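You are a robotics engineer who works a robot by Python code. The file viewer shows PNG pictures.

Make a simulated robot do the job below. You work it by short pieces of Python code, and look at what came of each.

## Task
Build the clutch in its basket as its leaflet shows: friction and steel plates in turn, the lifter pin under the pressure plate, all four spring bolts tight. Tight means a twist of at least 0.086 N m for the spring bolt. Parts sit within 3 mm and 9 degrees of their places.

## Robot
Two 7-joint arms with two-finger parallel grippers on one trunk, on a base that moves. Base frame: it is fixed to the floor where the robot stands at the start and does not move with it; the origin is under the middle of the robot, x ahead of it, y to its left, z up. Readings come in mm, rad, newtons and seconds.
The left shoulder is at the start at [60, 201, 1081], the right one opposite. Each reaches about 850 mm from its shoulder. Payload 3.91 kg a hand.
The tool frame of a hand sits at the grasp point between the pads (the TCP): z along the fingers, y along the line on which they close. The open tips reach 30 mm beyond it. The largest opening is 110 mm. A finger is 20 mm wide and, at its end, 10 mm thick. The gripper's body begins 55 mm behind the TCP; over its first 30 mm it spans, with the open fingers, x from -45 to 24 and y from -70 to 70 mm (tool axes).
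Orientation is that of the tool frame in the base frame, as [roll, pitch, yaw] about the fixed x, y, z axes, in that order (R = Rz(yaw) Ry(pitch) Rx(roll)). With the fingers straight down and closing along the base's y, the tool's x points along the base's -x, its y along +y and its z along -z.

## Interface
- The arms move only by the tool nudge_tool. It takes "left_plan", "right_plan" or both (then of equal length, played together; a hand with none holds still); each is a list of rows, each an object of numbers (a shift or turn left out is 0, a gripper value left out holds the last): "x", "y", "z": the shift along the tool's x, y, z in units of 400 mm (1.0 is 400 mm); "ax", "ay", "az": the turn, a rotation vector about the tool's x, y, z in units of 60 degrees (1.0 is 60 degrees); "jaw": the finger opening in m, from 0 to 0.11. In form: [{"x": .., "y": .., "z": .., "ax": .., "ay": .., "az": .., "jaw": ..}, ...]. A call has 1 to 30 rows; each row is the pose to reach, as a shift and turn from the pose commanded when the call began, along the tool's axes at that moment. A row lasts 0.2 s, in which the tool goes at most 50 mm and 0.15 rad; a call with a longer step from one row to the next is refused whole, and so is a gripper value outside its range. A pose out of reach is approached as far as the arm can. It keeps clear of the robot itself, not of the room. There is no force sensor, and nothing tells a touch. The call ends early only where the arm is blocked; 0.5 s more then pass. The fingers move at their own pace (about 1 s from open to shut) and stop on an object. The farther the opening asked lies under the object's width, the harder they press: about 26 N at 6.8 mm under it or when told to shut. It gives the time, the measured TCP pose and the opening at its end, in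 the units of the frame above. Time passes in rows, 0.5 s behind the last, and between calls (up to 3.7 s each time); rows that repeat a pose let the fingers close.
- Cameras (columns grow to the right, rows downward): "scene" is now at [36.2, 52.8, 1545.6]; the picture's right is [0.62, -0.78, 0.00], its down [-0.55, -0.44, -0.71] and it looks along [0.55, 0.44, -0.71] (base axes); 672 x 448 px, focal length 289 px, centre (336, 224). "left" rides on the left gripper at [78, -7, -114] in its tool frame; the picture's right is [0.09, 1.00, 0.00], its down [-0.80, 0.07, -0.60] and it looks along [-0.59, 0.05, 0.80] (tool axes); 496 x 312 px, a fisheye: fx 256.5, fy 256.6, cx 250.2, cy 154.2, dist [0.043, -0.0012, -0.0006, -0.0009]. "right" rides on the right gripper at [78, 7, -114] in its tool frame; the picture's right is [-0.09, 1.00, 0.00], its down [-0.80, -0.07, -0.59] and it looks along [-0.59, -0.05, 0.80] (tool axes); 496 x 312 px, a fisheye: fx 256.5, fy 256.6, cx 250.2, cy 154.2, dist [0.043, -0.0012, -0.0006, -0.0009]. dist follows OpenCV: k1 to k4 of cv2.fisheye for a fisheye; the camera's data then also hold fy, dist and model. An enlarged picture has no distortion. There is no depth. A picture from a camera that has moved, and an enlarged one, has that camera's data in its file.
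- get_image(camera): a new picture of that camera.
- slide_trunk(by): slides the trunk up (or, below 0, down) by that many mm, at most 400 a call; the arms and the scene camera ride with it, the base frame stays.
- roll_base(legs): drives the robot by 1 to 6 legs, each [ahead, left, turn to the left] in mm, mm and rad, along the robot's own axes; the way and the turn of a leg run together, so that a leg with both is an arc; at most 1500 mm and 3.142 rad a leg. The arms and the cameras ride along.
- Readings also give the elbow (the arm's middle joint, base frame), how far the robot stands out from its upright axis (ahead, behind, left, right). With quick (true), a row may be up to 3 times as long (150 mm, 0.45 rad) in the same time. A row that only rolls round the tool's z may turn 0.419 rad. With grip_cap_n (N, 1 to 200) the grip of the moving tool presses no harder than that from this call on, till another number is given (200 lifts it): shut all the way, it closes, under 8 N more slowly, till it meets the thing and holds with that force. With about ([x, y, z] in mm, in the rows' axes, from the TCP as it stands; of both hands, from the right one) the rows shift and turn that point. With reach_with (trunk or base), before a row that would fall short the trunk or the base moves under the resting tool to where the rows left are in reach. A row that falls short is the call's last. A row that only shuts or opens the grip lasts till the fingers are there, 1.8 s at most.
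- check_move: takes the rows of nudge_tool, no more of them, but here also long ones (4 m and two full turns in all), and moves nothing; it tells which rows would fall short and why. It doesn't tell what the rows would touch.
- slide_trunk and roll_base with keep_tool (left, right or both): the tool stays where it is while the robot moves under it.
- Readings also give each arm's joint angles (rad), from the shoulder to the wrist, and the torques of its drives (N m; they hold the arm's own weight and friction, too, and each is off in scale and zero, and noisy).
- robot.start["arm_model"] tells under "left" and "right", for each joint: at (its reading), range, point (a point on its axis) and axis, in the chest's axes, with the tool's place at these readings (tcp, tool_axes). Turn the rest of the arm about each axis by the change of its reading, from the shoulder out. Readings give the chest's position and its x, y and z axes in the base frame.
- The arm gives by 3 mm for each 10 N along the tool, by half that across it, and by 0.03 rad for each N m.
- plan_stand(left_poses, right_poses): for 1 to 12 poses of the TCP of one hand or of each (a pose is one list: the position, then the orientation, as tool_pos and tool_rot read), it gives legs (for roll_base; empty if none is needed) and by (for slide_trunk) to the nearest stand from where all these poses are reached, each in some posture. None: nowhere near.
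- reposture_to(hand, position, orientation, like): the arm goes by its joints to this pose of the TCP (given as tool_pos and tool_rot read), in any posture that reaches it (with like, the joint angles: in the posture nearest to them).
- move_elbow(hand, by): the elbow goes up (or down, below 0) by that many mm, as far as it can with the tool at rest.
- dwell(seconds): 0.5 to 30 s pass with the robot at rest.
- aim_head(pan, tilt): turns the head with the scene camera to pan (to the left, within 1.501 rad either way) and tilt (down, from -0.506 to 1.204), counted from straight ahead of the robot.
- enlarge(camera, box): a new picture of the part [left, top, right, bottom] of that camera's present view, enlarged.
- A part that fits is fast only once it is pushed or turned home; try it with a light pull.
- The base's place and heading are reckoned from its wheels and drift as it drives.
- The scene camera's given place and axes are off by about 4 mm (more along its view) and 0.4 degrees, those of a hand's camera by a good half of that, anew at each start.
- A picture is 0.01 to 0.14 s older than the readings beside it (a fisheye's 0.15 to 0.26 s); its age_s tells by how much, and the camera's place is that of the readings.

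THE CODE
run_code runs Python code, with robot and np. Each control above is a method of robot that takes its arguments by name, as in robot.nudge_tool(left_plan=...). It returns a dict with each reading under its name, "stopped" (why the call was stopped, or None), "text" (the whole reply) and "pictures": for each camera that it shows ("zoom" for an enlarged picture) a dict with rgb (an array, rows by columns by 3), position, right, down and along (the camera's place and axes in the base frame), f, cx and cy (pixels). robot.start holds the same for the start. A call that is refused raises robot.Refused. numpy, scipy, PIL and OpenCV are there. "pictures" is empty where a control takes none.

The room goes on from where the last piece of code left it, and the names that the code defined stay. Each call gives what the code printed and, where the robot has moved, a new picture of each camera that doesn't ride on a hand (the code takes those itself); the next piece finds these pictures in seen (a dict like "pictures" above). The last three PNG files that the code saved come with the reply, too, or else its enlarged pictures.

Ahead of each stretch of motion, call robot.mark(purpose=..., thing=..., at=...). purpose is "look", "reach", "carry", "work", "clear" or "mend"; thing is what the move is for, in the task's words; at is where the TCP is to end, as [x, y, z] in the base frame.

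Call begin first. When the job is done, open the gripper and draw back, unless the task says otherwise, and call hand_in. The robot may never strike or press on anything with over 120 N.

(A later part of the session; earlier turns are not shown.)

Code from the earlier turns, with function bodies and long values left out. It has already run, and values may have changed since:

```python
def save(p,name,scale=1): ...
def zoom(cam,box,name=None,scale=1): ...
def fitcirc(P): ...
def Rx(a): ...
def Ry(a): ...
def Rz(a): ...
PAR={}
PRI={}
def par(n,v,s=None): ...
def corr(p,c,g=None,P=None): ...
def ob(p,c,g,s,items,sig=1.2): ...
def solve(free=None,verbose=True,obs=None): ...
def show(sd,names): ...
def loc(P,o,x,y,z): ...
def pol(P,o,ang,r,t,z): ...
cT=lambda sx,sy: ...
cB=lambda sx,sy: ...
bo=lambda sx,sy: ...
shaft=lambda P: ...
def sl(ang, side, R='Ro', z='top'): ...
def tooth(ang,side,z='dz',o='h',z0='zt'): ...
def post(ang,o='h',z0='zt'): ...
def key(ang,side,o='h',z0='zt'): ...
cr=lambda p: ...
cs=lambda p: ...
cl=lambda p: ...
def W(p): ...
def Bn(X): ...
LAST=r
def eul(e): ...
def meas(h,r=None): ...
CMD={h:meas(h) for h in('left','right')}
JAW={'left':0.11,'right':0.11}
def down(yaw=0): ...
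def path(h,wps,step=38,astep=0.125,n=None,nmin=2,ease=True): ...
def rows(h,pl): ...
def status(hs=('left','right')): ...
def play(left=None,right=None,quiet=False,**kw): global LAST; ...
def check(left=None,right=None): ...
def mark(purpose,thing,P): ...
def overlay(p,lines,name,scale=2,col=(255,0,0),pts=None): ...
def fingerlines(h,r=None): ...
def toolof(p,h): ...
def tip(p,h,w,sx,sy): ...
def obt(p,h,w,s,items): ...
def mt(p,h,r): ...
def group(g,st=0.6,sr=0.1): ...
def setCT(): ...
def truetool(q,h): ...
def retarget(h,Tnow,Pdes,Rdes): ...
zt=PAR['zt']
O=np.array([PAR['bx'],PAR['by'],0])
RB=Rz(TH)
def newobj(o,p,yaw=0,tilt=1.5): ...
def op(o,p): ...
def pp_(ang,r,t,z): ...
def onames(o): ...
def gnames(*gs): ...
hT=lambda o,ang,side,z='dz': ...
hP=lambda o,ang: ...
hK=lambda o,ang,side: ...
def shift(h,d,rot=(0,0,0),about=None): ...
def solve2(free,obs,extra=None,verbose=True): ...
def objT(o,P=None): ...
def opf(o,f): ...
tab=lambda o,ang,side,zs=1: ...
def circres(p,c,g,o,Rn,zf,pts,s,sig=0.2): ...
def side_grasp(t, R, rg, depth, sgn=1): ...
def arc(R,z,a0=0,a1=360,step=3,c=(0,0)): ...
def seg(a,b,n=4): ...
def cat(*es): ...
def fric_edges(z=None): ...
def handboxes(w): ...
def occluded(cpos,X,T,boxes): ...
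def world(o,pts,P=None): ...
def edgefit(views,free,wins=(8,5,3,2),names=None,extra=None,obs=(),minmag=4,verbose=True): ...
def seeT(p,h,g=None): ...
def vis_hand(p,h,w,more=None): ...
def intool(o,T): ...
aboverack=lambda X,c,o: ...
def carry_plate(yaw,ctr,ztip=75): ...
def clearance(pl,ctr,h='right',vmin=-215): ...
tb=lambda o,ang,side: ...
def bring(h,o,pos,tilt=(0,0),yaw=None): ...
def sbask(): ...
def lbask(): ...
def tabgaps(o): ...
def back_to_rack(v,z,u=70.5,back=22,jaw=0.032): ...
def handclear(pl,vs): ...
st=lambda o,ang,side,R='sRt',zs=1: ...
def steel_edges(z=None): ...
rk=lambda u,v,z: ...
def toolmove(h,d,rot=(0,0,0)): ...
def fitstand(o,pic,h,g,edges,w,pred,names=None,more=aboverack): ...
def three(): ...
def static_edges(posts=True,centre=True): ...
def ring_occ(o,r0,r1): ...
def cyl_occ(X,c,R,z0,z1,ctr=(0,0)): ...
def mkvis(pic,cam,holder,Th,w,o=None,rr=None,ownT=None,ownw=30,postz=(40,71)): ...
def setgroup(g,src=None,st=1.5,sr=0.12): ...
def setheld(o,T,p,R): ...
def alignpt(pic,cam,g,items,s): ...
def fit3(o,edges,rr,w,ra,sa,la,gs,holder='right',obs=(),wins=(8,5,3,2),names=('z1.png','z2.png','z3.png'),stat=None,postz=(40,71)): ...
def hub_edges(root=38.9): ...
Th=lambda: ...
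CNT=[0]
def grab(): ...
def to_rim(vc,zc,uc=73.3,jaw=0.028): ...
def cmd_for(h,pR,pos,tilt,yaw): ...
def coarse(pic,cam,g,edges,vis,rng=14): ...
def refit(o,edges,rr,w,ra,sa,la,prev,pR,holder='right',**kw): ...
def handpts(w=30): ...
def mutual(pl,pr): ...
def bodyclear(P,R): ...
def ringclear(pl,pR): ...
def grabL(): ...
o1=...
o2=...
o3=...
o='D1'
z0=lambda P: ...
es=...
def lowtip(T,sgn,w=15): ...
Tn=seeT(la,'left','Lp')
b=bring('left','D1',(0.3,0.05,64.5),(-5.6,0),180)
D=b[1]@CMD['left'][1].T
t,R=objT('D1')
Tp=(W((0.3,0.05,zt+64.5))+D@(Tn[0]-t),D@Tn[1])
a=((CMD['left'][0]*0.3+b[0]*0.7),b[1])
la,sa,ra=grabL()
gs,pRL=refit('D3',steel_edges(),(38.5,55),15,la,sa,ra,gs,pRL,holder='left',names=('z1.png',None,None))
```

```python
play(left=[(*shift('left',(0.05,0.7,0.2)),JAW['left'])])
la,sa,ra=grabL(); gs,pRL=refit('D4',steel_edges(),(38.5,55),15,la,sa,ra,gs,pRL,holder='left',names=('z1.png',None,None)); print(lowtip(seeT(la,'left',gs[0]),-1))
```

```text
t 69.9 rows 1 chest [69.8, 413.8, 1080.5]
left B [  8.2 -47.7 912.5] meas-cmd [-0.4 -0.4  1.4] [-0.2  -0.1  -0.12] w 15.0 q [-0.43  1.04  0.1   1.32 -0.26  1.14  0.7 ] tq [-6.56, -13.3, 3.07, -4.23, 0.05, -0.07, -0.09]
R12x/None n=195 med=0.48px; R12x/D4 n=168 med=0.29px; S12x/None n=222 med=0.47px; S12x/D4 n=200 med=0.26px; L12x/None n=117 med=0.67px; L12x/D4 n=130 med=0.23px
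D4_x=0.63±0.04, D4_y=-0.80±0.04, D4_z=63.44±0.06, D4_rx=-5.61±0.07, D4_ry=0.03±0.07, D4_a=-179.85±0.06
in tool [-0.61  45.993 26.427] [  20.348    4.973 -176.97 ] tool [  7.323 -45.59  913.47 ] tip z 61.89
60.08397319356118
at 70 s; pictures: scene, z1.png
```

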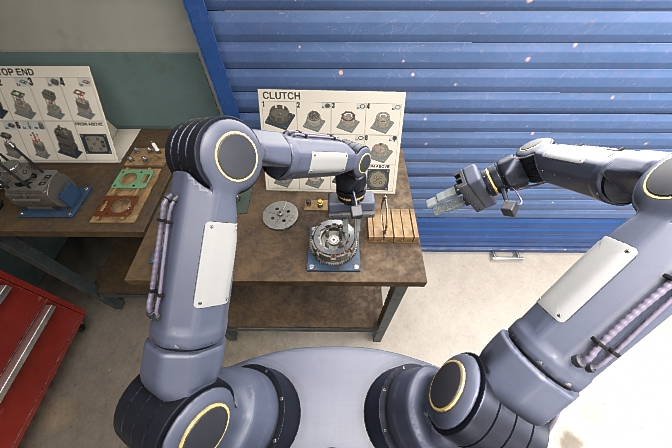

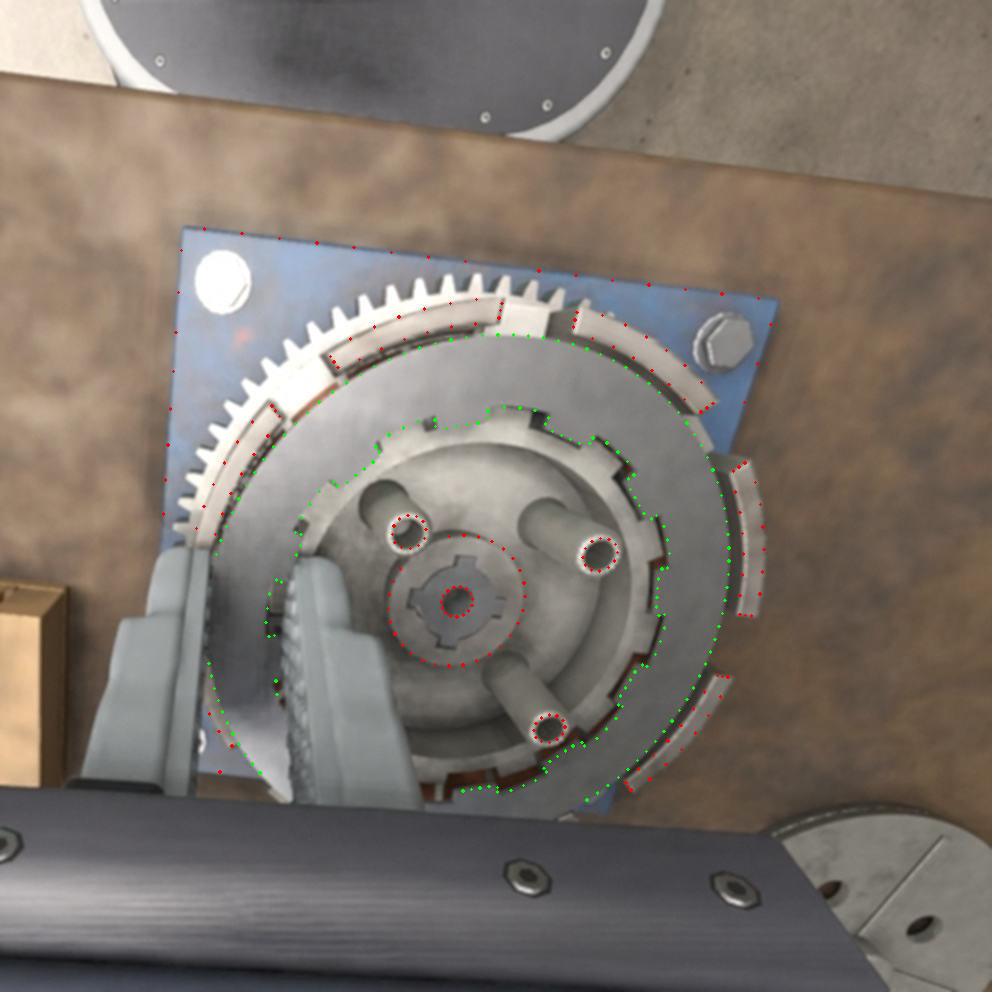

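```python
la,sa,ra=grabL(); gs,pRL=refit('D5',steel_edges(),(38.5,55),15,la,sa,ra,gs,pRL,holder='left',names=('z1.png',None,None)); print(lowtip(seeT(la,'left',gs[0]),-1))
```

```text
R13x/None n=195 med=0.51px; R13x/D5 n=168 med=0.27px; S13x/None n=222 med=0.48px; S13x/D5 n=200 med=0.26px; L13x/None n=119 med=0.63px; L13x/D5 n=131 med=0.26px
D5_x=0.63±0.04, D5_y=-0.80±0.04, D5_z=63.41±0.06, D5_rx=-5.62±0.07, D5_ry=0.02±0.06, D5_a=-179.86±0.06
in tool [-0.613 45.992 26.426] [  20.348    4.98  -176.967] tool [  7.318 -45.585 913.442] tip z 61.86
60.056337912612776
at 70 s; pictures: z1.png
```

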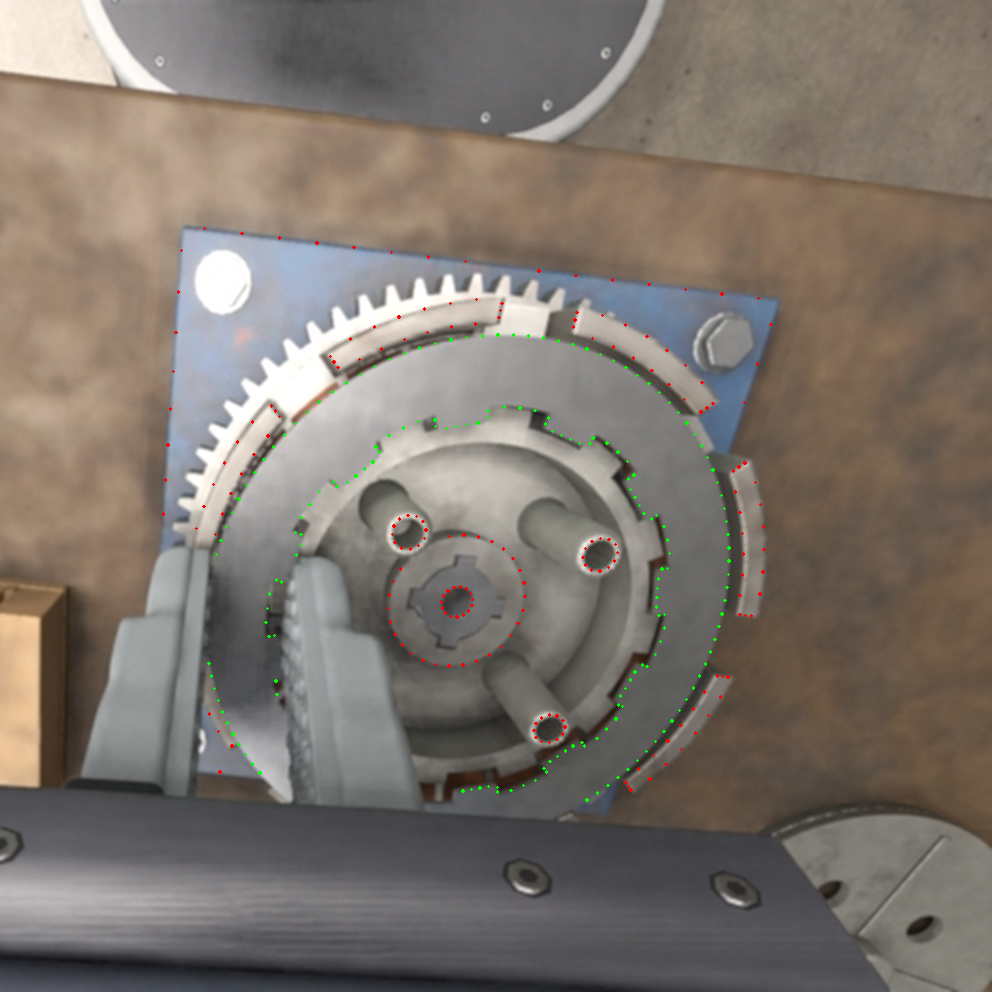

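```python
play(left=[(*shift('left',(-0.25,0.75,0.0)),JAW['left'])])
la,sa,ra=grabL(); gs,pRL=refit('D6',steel_edges(),(38.5,55),15,la,sa,ra,gs,pRL,holder='left',names=('z1.png',None,None)); print(lowtip(seeT(la,'left',gs[0]),-1))
```

```text
t 70.3 rows 1 chest [69.9, 413.7, 1080.5]
left B [  7.3 -47.  911.5] meas-cmd [-1.1 -0.5  0.4] [-0.31 -0.16 -0.09] w 15.0 q [-0.43  1.04  0.1   1.33 -0.26  1.13  0.7 ] tq [-5.95, -13.18, 2.85, -3.35, 0.07, 0.61, -0.04]
R14x/None n=198 med=0.53px; R14x/D6 n=170 med=0.32px; S14x/None n=223 med=0.46px; S14x/D6 n=197 med=0.25px; L14x/None n=120 med=0.51px; L14x/D6 n=130 med=0.20px
D6_x=0.50±0.04, D6_y=-0.46±0.04, D6_z=62.84±0.05, D6_rx=-5.84±0.05, D6_ry=-0.14±0.06, D6_a=-179.90±0.06
in tool [-0.65  46.165 26.767] [  20.54     4.957 -176.966] tool [  7.168 -45.289 913.411] tip z 61.83
60.072988611384744
at 70 s; pictures: scene, z1.png
```

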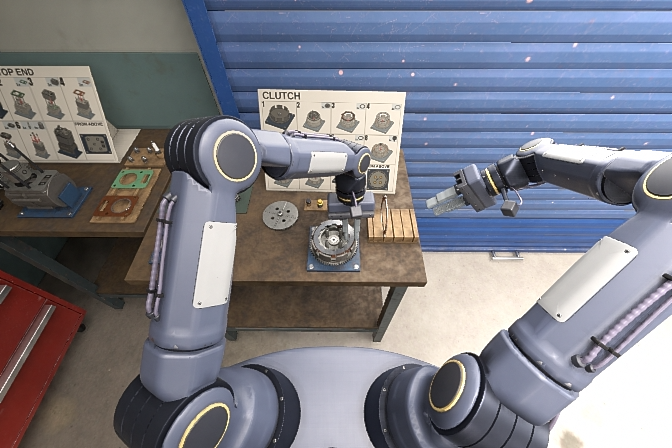

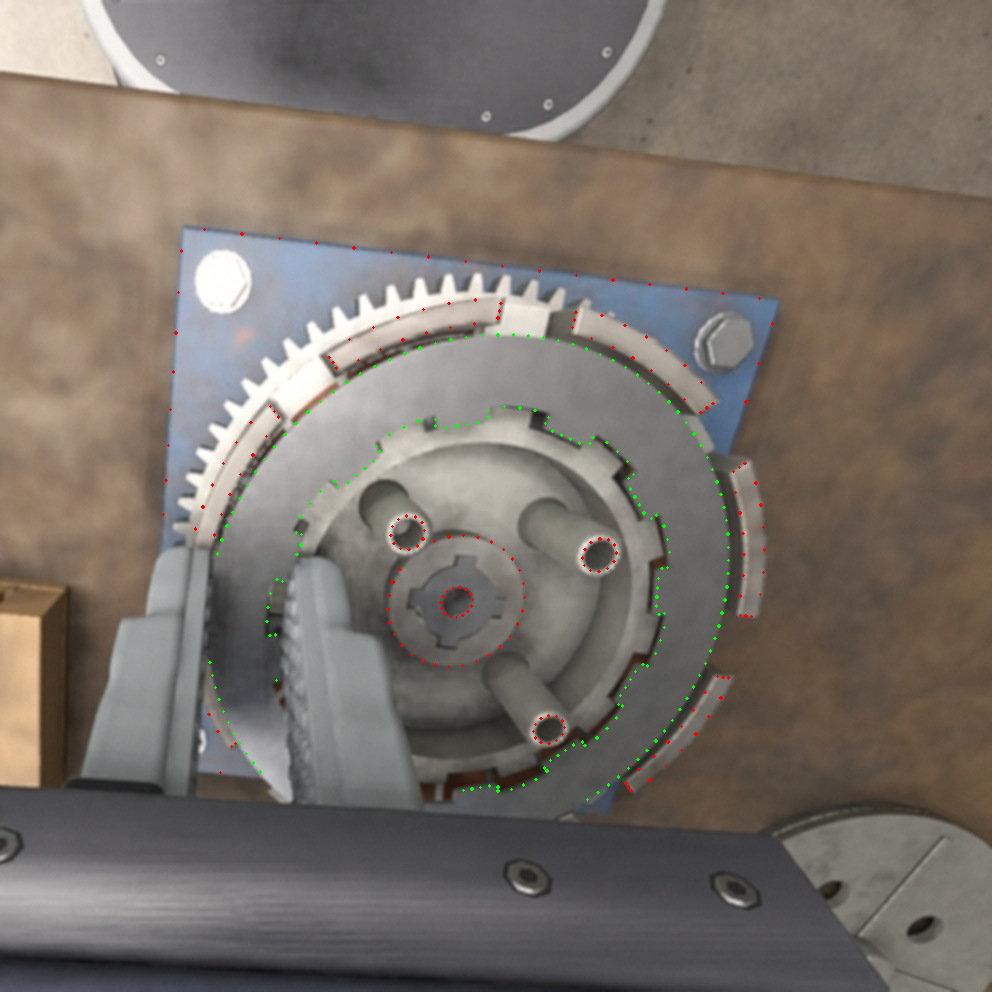

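```python
play(left=[(*shift('left',(0.25,-0.9,1.3)),JAW['left'])])
la,sa,ra=grabL(); gs,pRL=refit('D7',steel_edges(),(38.5,55),15,la,sa,ra,gs,pRL,holder='left',names=('z1.png','z2.png',None)); print(lowtip(seeT(la,'left',gs[0]),-1))
```

```text
t 70.8 rows 1 chest [69.9, 413.7, 1080.4]
left B [  6.9 -46.4 911.5] meas-cmd [-1.7  0.9 -0.9] [-0.2  -0.1  -0.12] w 15.0 q [-0.43  1.04  0.1   1.33 -0.26  1.14  0.7 ] tq [-7.49, -13.51, 2.95, -5.16, 0.09, 0.43, 0.01]
R15x/None n=195 med=0.46px; R15x/D7 n=165 med=0.27px; S15x/None n=220 med=0.47px; S15x/D7 n=195 med=0.27px; L15x/None n=124 med=0.75px; L15x/D7 n=128 med=0.28px
D7_x=-0.07±0.04, D7_y=0.05±0.04, D7_z=63.07±0.06, D7_rx=-5.78±0.07, D7_ry=0.00±0.07, D7_a=-179.86±0.06
in tool [-0.651 46.08  26.548] [  20.393    4.865 -176.959] tool [  6.619 -44.705 913.411] tip z 61.84
60.0687277270639
at 71 s; pictures: scene, z1.png, z2.png
```

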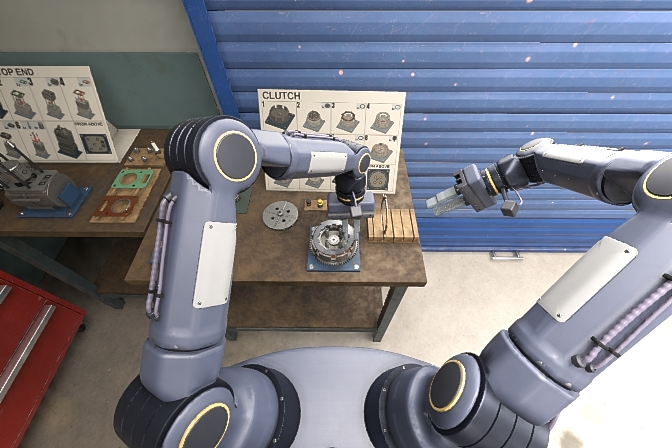

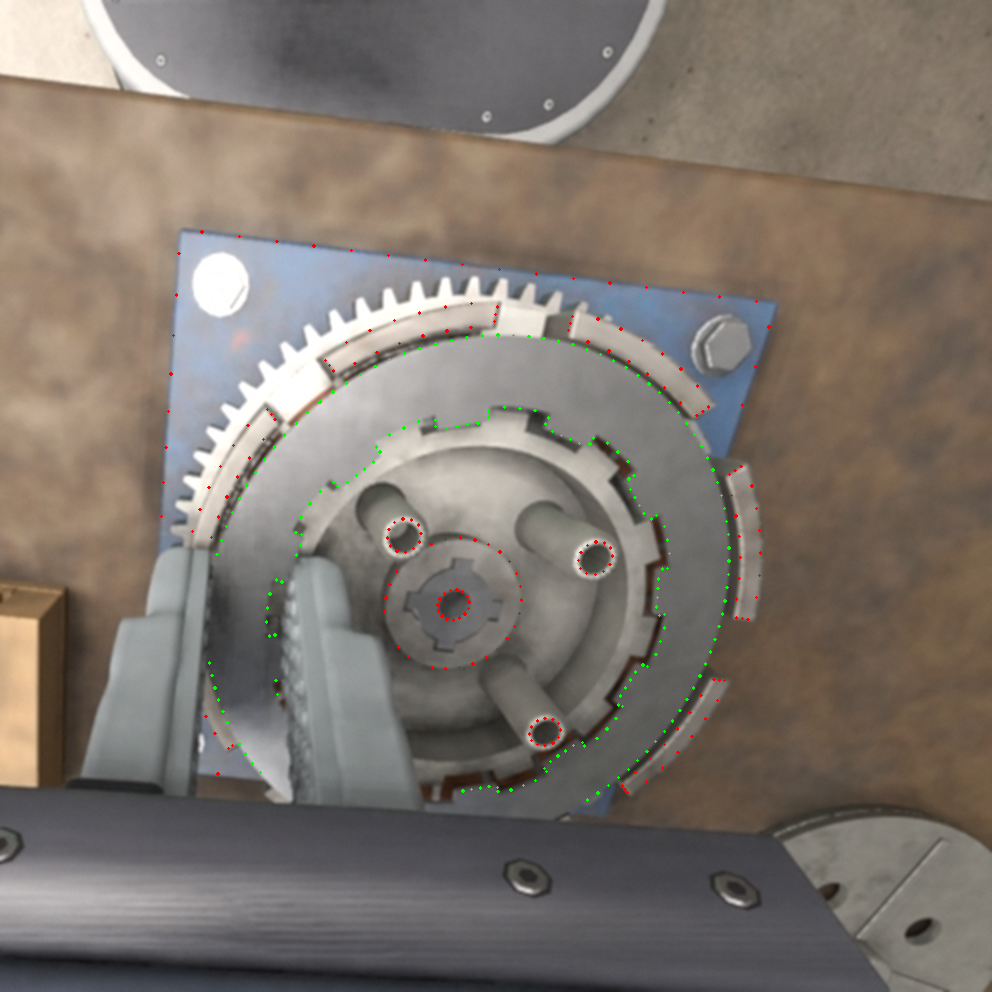

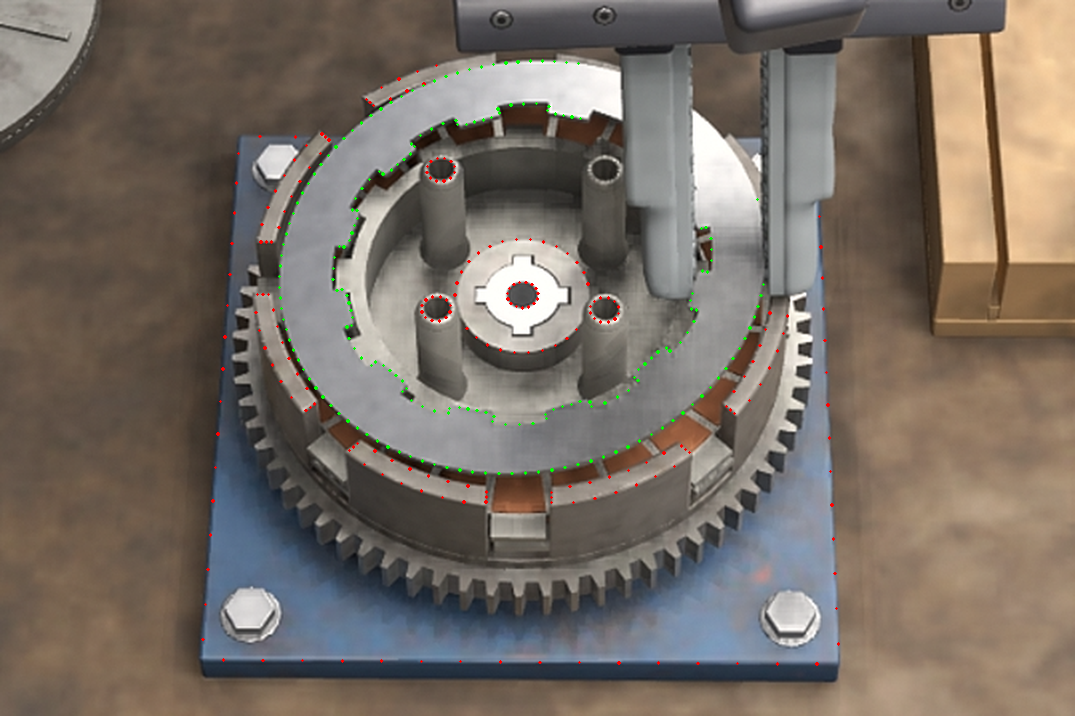

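```python
mark('clear','second steel plate',CMD['left'][0])
play(left=[(*shift('left',(0.1,0,0.1)),0.0205)])
la,sa,ra=grabL(); save(la,'z1.png',2); save(sa,'z2.png',1.6); save(ra,'z3.png',2)
```

```text
t 71.5 rows 1 chest [69.9, 413.7, 1080.5]
left B [  7.  -47.4 911.8] meas-cmd [-1.8 -0.  -0.7] [-0.04  0.13  0.02] w 20.3 q [-0.43  1.04  0.1   1.33 -0.26  1.14  0.7 ] tq [-7.06, -13.73, 3.02, -4.84, 0.1, 0.26, -0.05]
at 72 s; pictures: scene, z1.png, z2.png, z3.png
```

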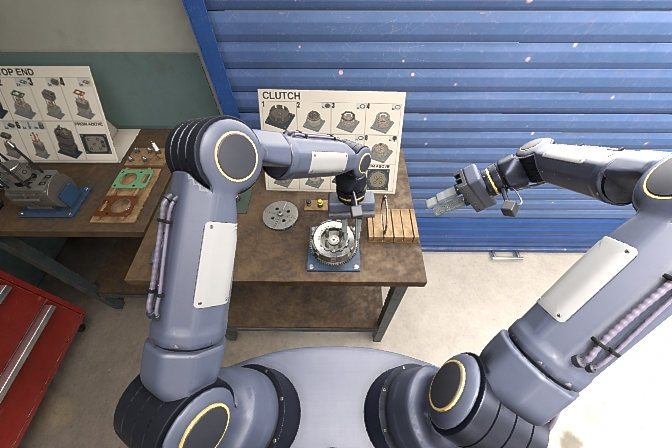

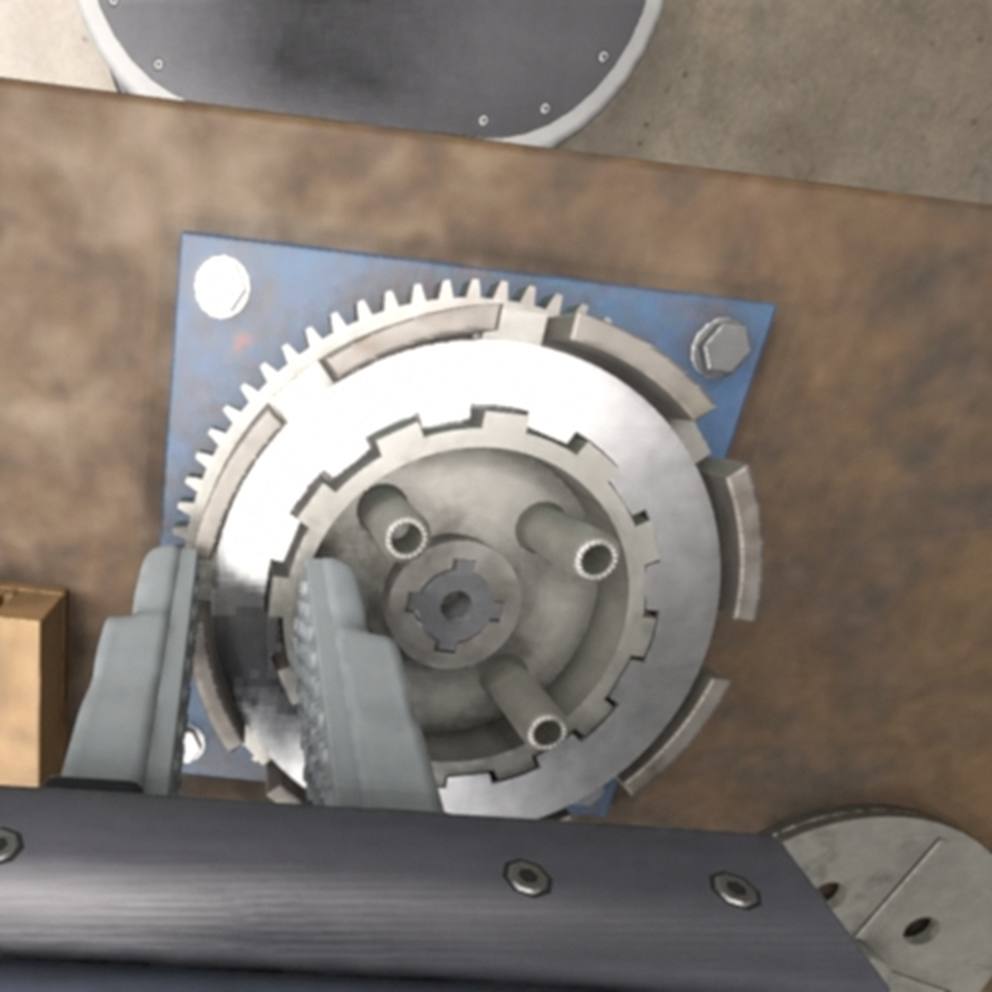

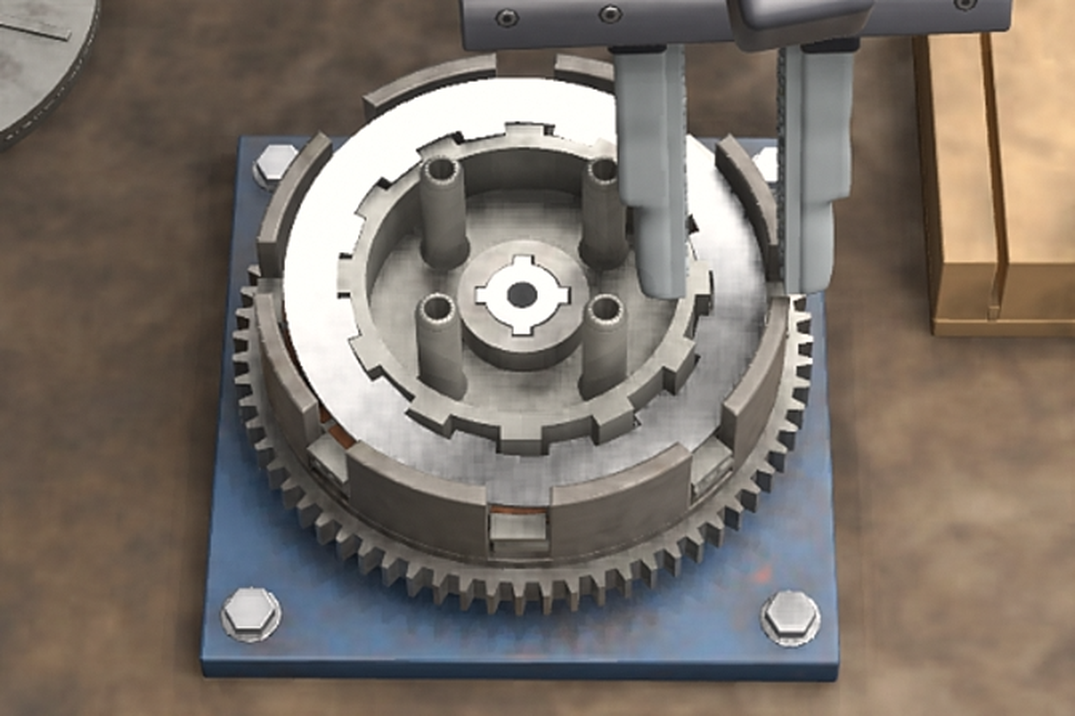

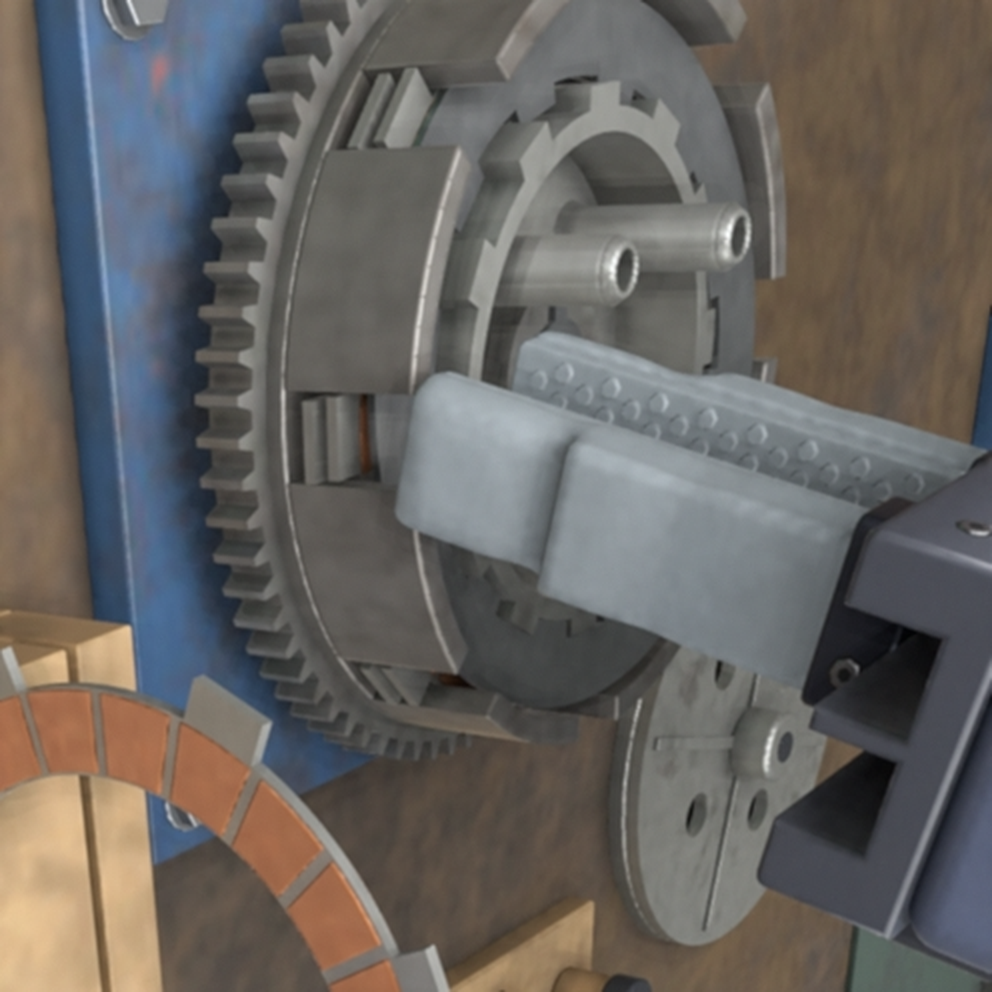

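```python
CNT[0]+=1; g2=tuple(f'{k}{CNT[0]}x' for k in'RSL')
for g,s in zip(g2,gs): setgroup(g,s)
o='D8'; newobj(o,(0,0,52),180,5); PAR[o+'_rx']=3.5; PAR[o+'_ry']=-2.5
stat=static_edges(); Th=lambda:seeT(la,'left',g2[0])
for pic,cam,g in((la,'left',g2[0]),(sa,'scene',g2[1]),(ra,'right',g2[2])):
    v=mkvis(pic,cam,'left',Th,20,None,None,lambda:seeT(ra,'right',g2[2]),28); coarse(pic,cam,g,stat,v,6); edgefit([(pic,cam,g,[(None,stat)],v)],gnames(g),wins=(4,3),verbose=False)
z0=lambda P:0.8
es=[circres(la,'left',g2[0],o,'sRo',z0,[(490,339),(600,368),(680,445),(720,570),(690,710),(610,788)],2,0.3),
    circres(sa,'scene',g2[1],o,'sRo',z0,[(520,78),(400,108),(320,180),(284,290),(320,410),(520,506),(735,190),(765,280)],1.6,0.3),
    circres(ra,'right',g2[2],o,'sRo',z0,[(700,60),(750,190),(755,300),(550,708),(640,665),(376,440),(430,110)],2,0.5)]
solve2(onames(o)[:5],[],lambda P:np.concatenate([e(P) for e in es]))
def wallvis(v):
    def f(X,c,ob_):
        ok=v(X,c,ob_)
        if ob_ is not None:
            Xb=(X-O)@RB; cb=Bn(c)
            for z in np.linspace(50,59.3,6):
                s=(zt+z-cb[2])/(Xb[:,2]-cb[2]); Q=cb+(Xb-cb)*s[:,None]; r=np.hypot(Q[:,0],Q[:,1]); ok&=~((s<1)&(r>55.3)&(r<60.3))
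                if z<55.8: ok&=~((s<1)&(r>35)&(r<39.2))
        return ok
    return f
views=[(pic,cam,g,[(o,steel_edges())],wallvis(mkvis(pic,cam,'left',Th,20,None,None,lambda:seeT(ra,'right',g2[2]),28))) for pic,cam,g in((la,'left',g2[0]),(sa,'scene',g2[1]),(ra,'right',g2[2]))]
edgefit(views,onames(o),wins=(5,3,2),names=['z1.png',None,None])
t,R=objT(o); print([(a,round((t+R@np.array(pp_(a-PAR[o+'_a'],40,0,-0.8)))[2]-zt,1)) for a in range(0,360,30)])
zoom('scene',[312,220,344,250],'z2.png',1.6); zoom('left',[275,80,365,200],'z3.png',2);
```

```text
rms 2.25 max 7.0 at 4
D8_x=-0.42±0.17, D8_y=-0.75±0.17, D8_z=53.09±0.21, D8_rx=4.86±0.27, D8_ry=-4.94±0.37
R16x/D8 n=181 med=0.26px; S16x/D8 n=172 med=0.24px; L16x/D8 n=91 med=0.48px
D8_x=-0.24±0.03, D8_y=-0.61±0.03, D8_z=52.88±0.04, D8_rx=4.45±0.06, D8_ry=-4.43±0.07, D8_a=179.80±0.05
[(0, np.float64(55.2)), (30, np.float64(56.3)), (60, np.float64(56.3)), (90, np.float64(55.2)), (120, np.float64(53.2)), (150, np.float64(51.0)), (180, np.float64(49.0)), (210, np.float64(47.9)), (240, np.float64(47.9)), (270, np.float64(49.0)), (300, np.float64(50.9)), (330, np.float64(53.2))]
at 72 s; pictures: z1.png, z2.png, z3.png
```

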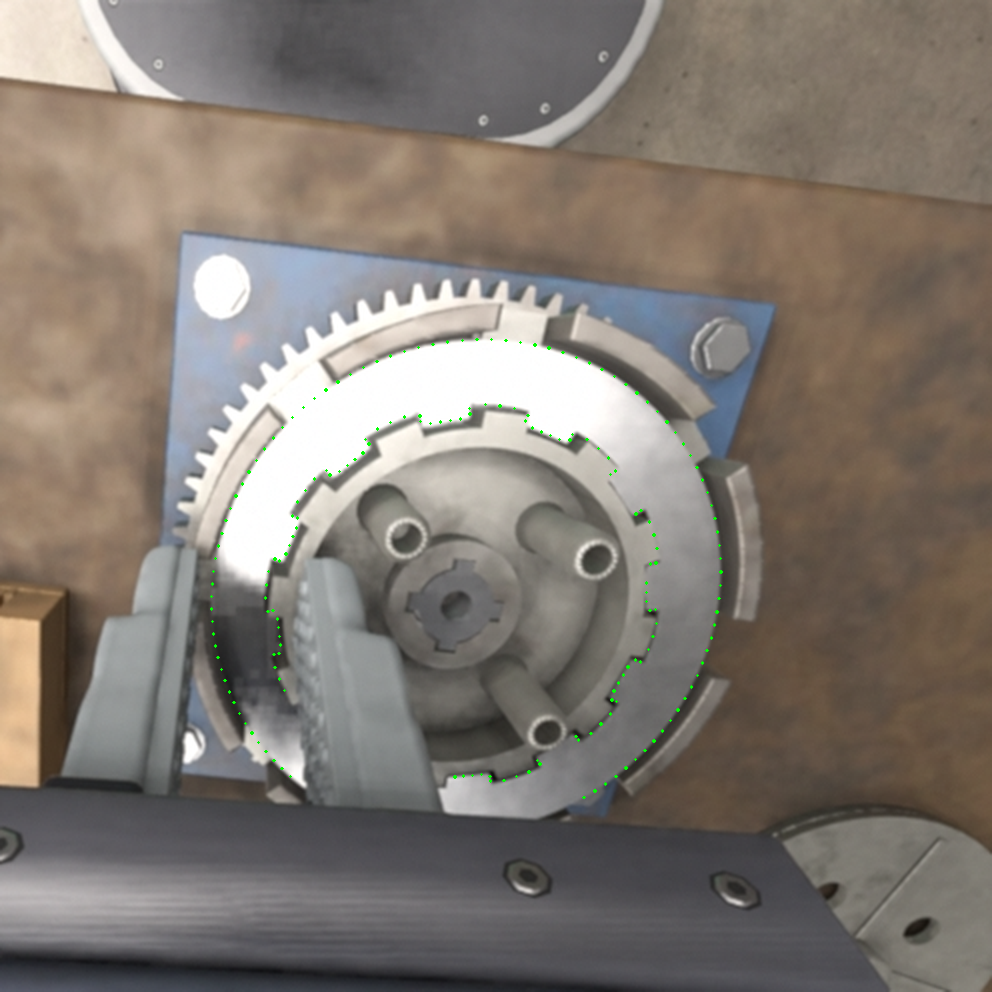

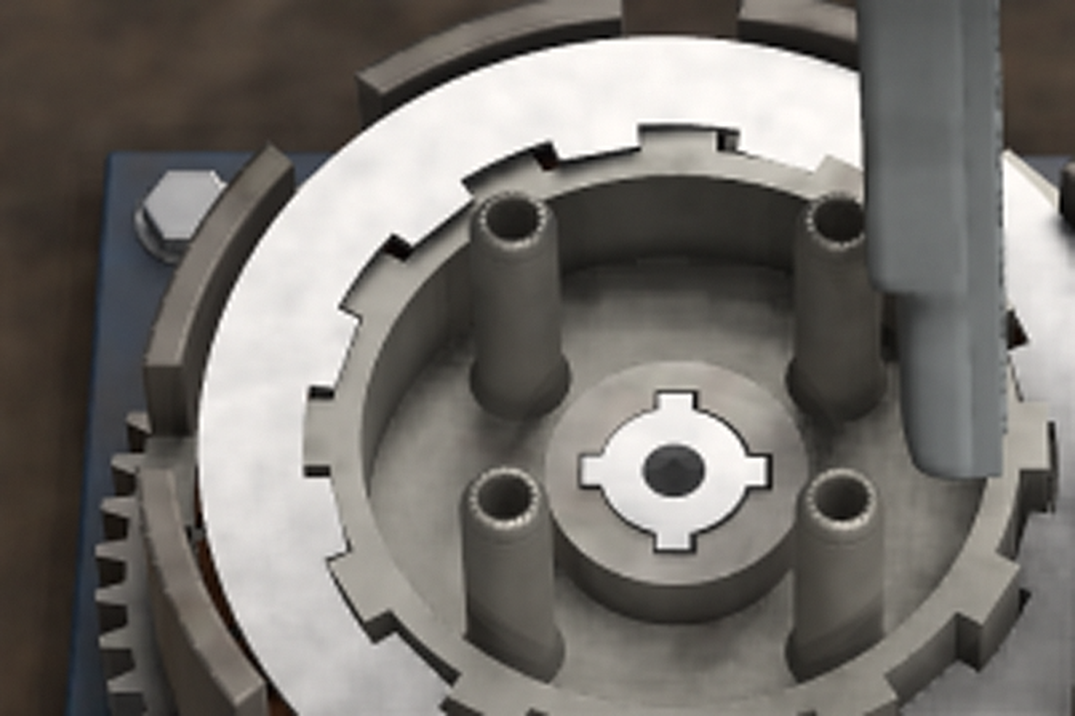

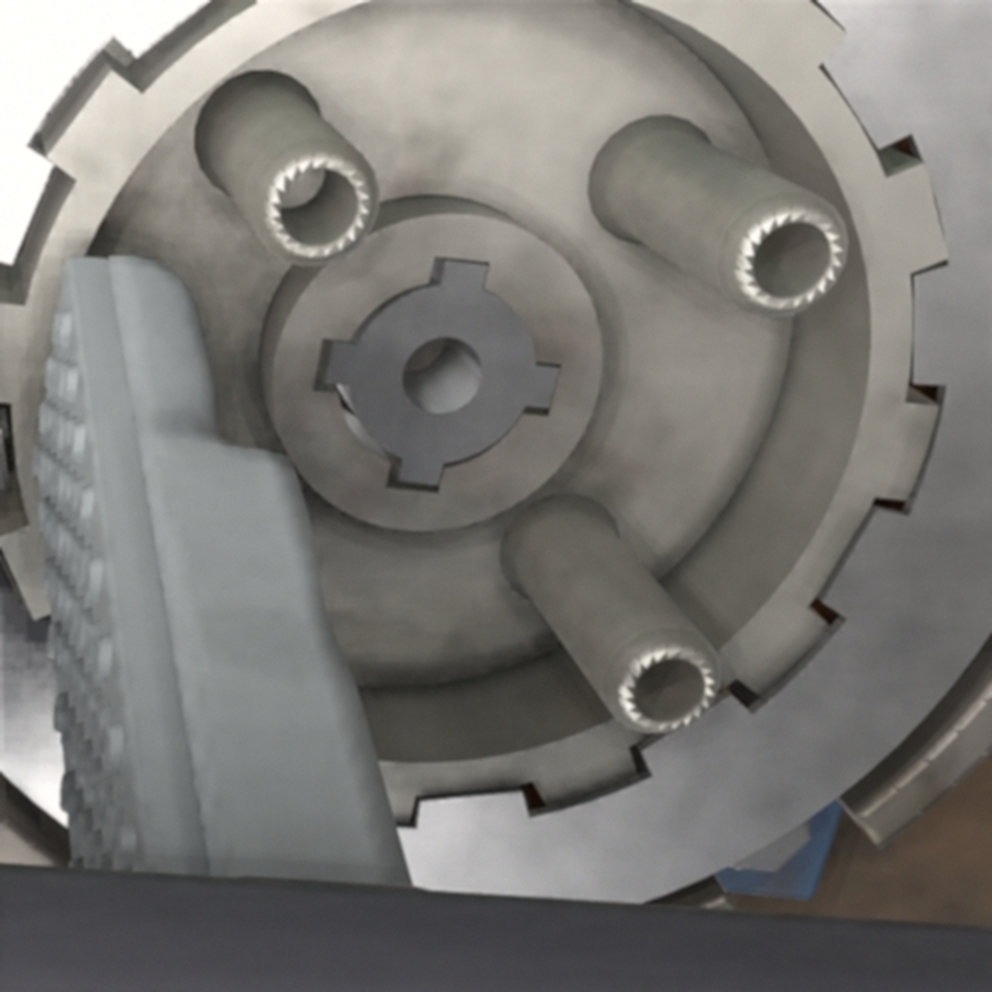

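```python
Tn=seeT(la,'left',g2[0]); tipl=np.array([-9.7,12+9.5,30])
print(Bn(Tn[0]+Tn[1]@tipl)-[0,0,zt])
tgt=W((21.3,39.8,zt+61.0)); d=tgt-(Tn[0]+Tn[1]@tipl); P0,R0=CMD['left']
mark('mend','second steel plate',P0+d)
pl_=path('left',[(P0+[0,0,19],R0,0.0205),(P0+d*[0.5,0.5,0]+[0,0,24],R0,0.0245),(P0+d+[0,0,17],R0,0.0245),(P0+d,R0)],step=22)
print([Bn(p[0]+d*0+(Tn[0]-P0)+Tn[1]@tipl).round()-[0,0,round(zt)] for p in pl_])
```

```text
[  8.296 -25.191  59.119]
[array([  8., -25.,  68.]), array([  8., -25.,  79.]), array([12., -6., 83.]), array([17., 18., 83.]), array([21., 39., 80.]), array([21., 40., 70.]), array([21., 40., 61.])]
at 72 s; pictures: none, as the robot has not moved
```

```python
pl_=pl_[:5]+[(P0+d+[0,0,16],R0,0.0245)]+pl_[5:]
play(left=pl_)
la,sa,ra=zoom('left',[130,0,380,215]),zoom('scene',[300,215,370,275],'z2.png',1.6),zoom('right',[235,0,345,85],'z3.png',2)
def lock(pic,cam,src,w,holder=None,stat=None,name=None,rng=14,o=None,rr=None,Th=None,postz=(40,71)):
    CNT[0]+=1; g=f'K{CNT[0]}x'; setgroup(g,src); stat=static_edges() if stat is None else stat; holder=holder or cam
    v=mkvis(pic,cam,holder,Th or (lambda:seeT(pic,cam,g)),w,o,rr,lambda:seeT(pic,cam,g),30,postz=postz)
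    coarse(pic,cam,g,stat,v,rng); edgefit([(pic,cam,g,[(None,stat)],v)],gnames(g),wins=(6,4,3,2),names=[name]); return g
g=lock(la,'left',g2[0],24,name='z1.png'); Tn=seeT(la,'left',g); w=LAST['left_grip_width']; tipl=np.array([-9.7,w/2+9.5,30]); print(Bn(Tn[0]+Tn[1]@tipl)-[0,0,zt])
```

```text
t 73.6 rows 8 chest [69.9, 413.9, 1080.5]
left B [ 19.   15.8 916.1] meas-cmd [-2.8 -1.8  1.7] [-0.04  0.08 -0.04] w 24.3 q [-0.33  0.96  0.07  1.4  -0.28  1.13  0.59] tq [-7.2, -13.35, 2.88, -4.35, 0.06, 0.25, -0.03]
K17x/None n=228 med=0.27px

[20.722 38.057 63.057]
at 74 s; pictures: scene, z2.png, z3.png, z1.png
```

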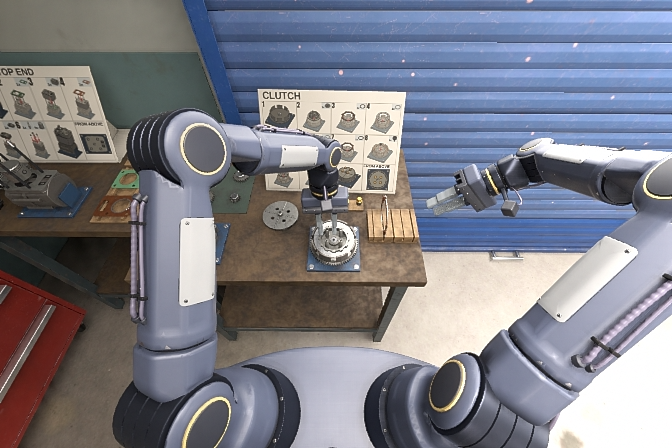

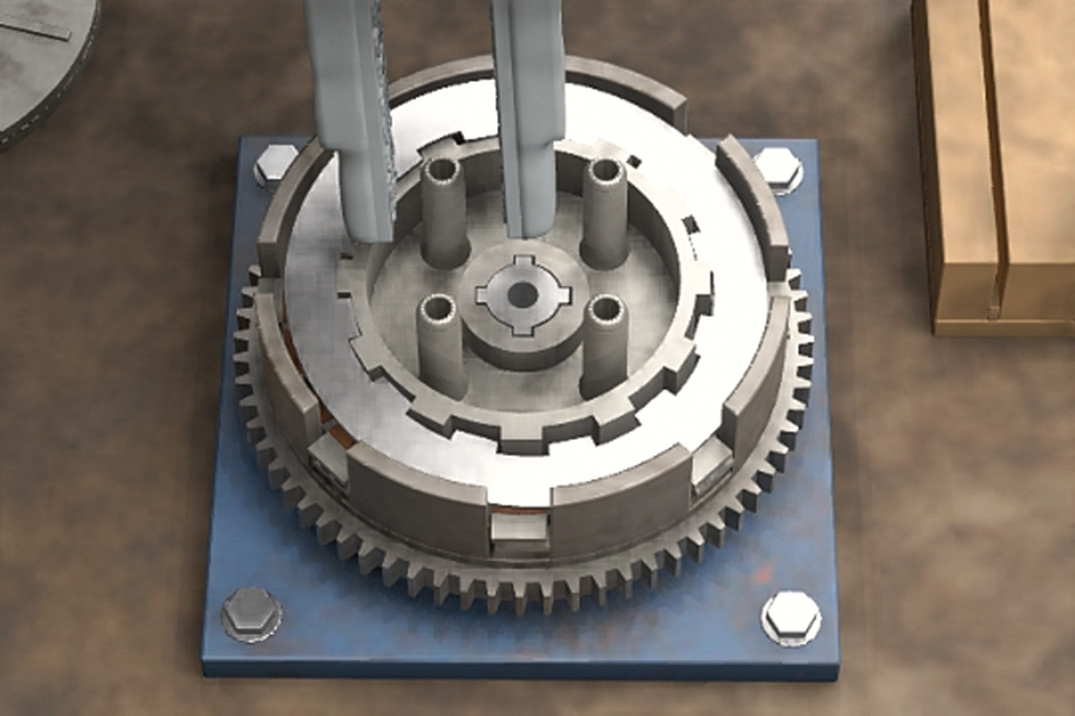

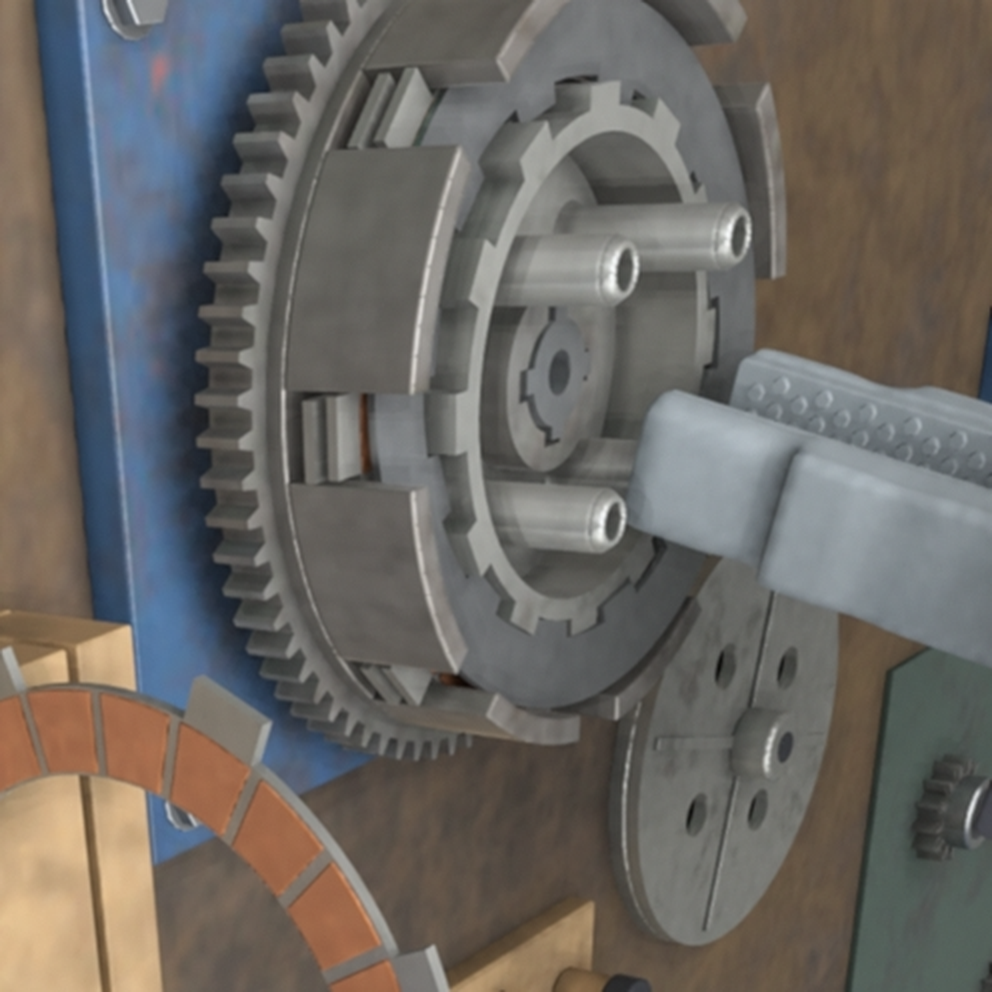

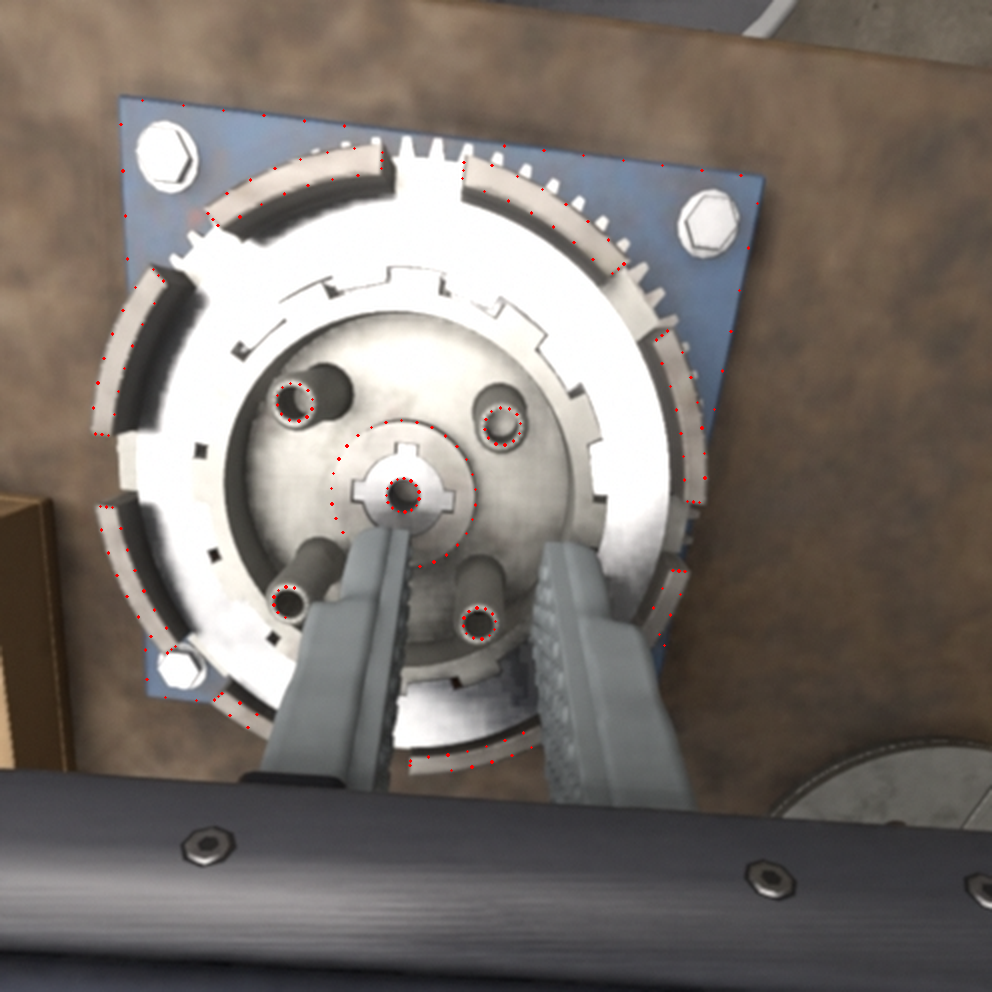

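```python
pl=[(*shift('left',d),JAW['left']) for d in((1.3,2.2,-2.5),(1.5,2.6,-5.5),(2.4,3.7,-5.6),(3.4,4.9,-5.6))]
play(left=pl)
la,sa,ra=zoom('left',[130,0,380,215],'z1.png',2),zoom('scene',[300,215,370,275],'z2.png',1.6),zoom('right',[235,0,345,85],'z3.png',2)
```

```text
t 74.8 rows 4 chest [70.0, 414.0, 1080.4]
left B [ 23.1  21.  908.1] meas-cmd [-2.  -1.5 -0.7] [-0.04  0.13 -0.04] w 24.0 q [-0.31  0.98  0.07  1.39 -0.28  1.13  0.58] tq [-6.53, -13.29, 2.88, -4.66, 0.01, 0.29, -0.09]
at 75 s; pictures: scene, z1.png, z2.png, z3.png
```

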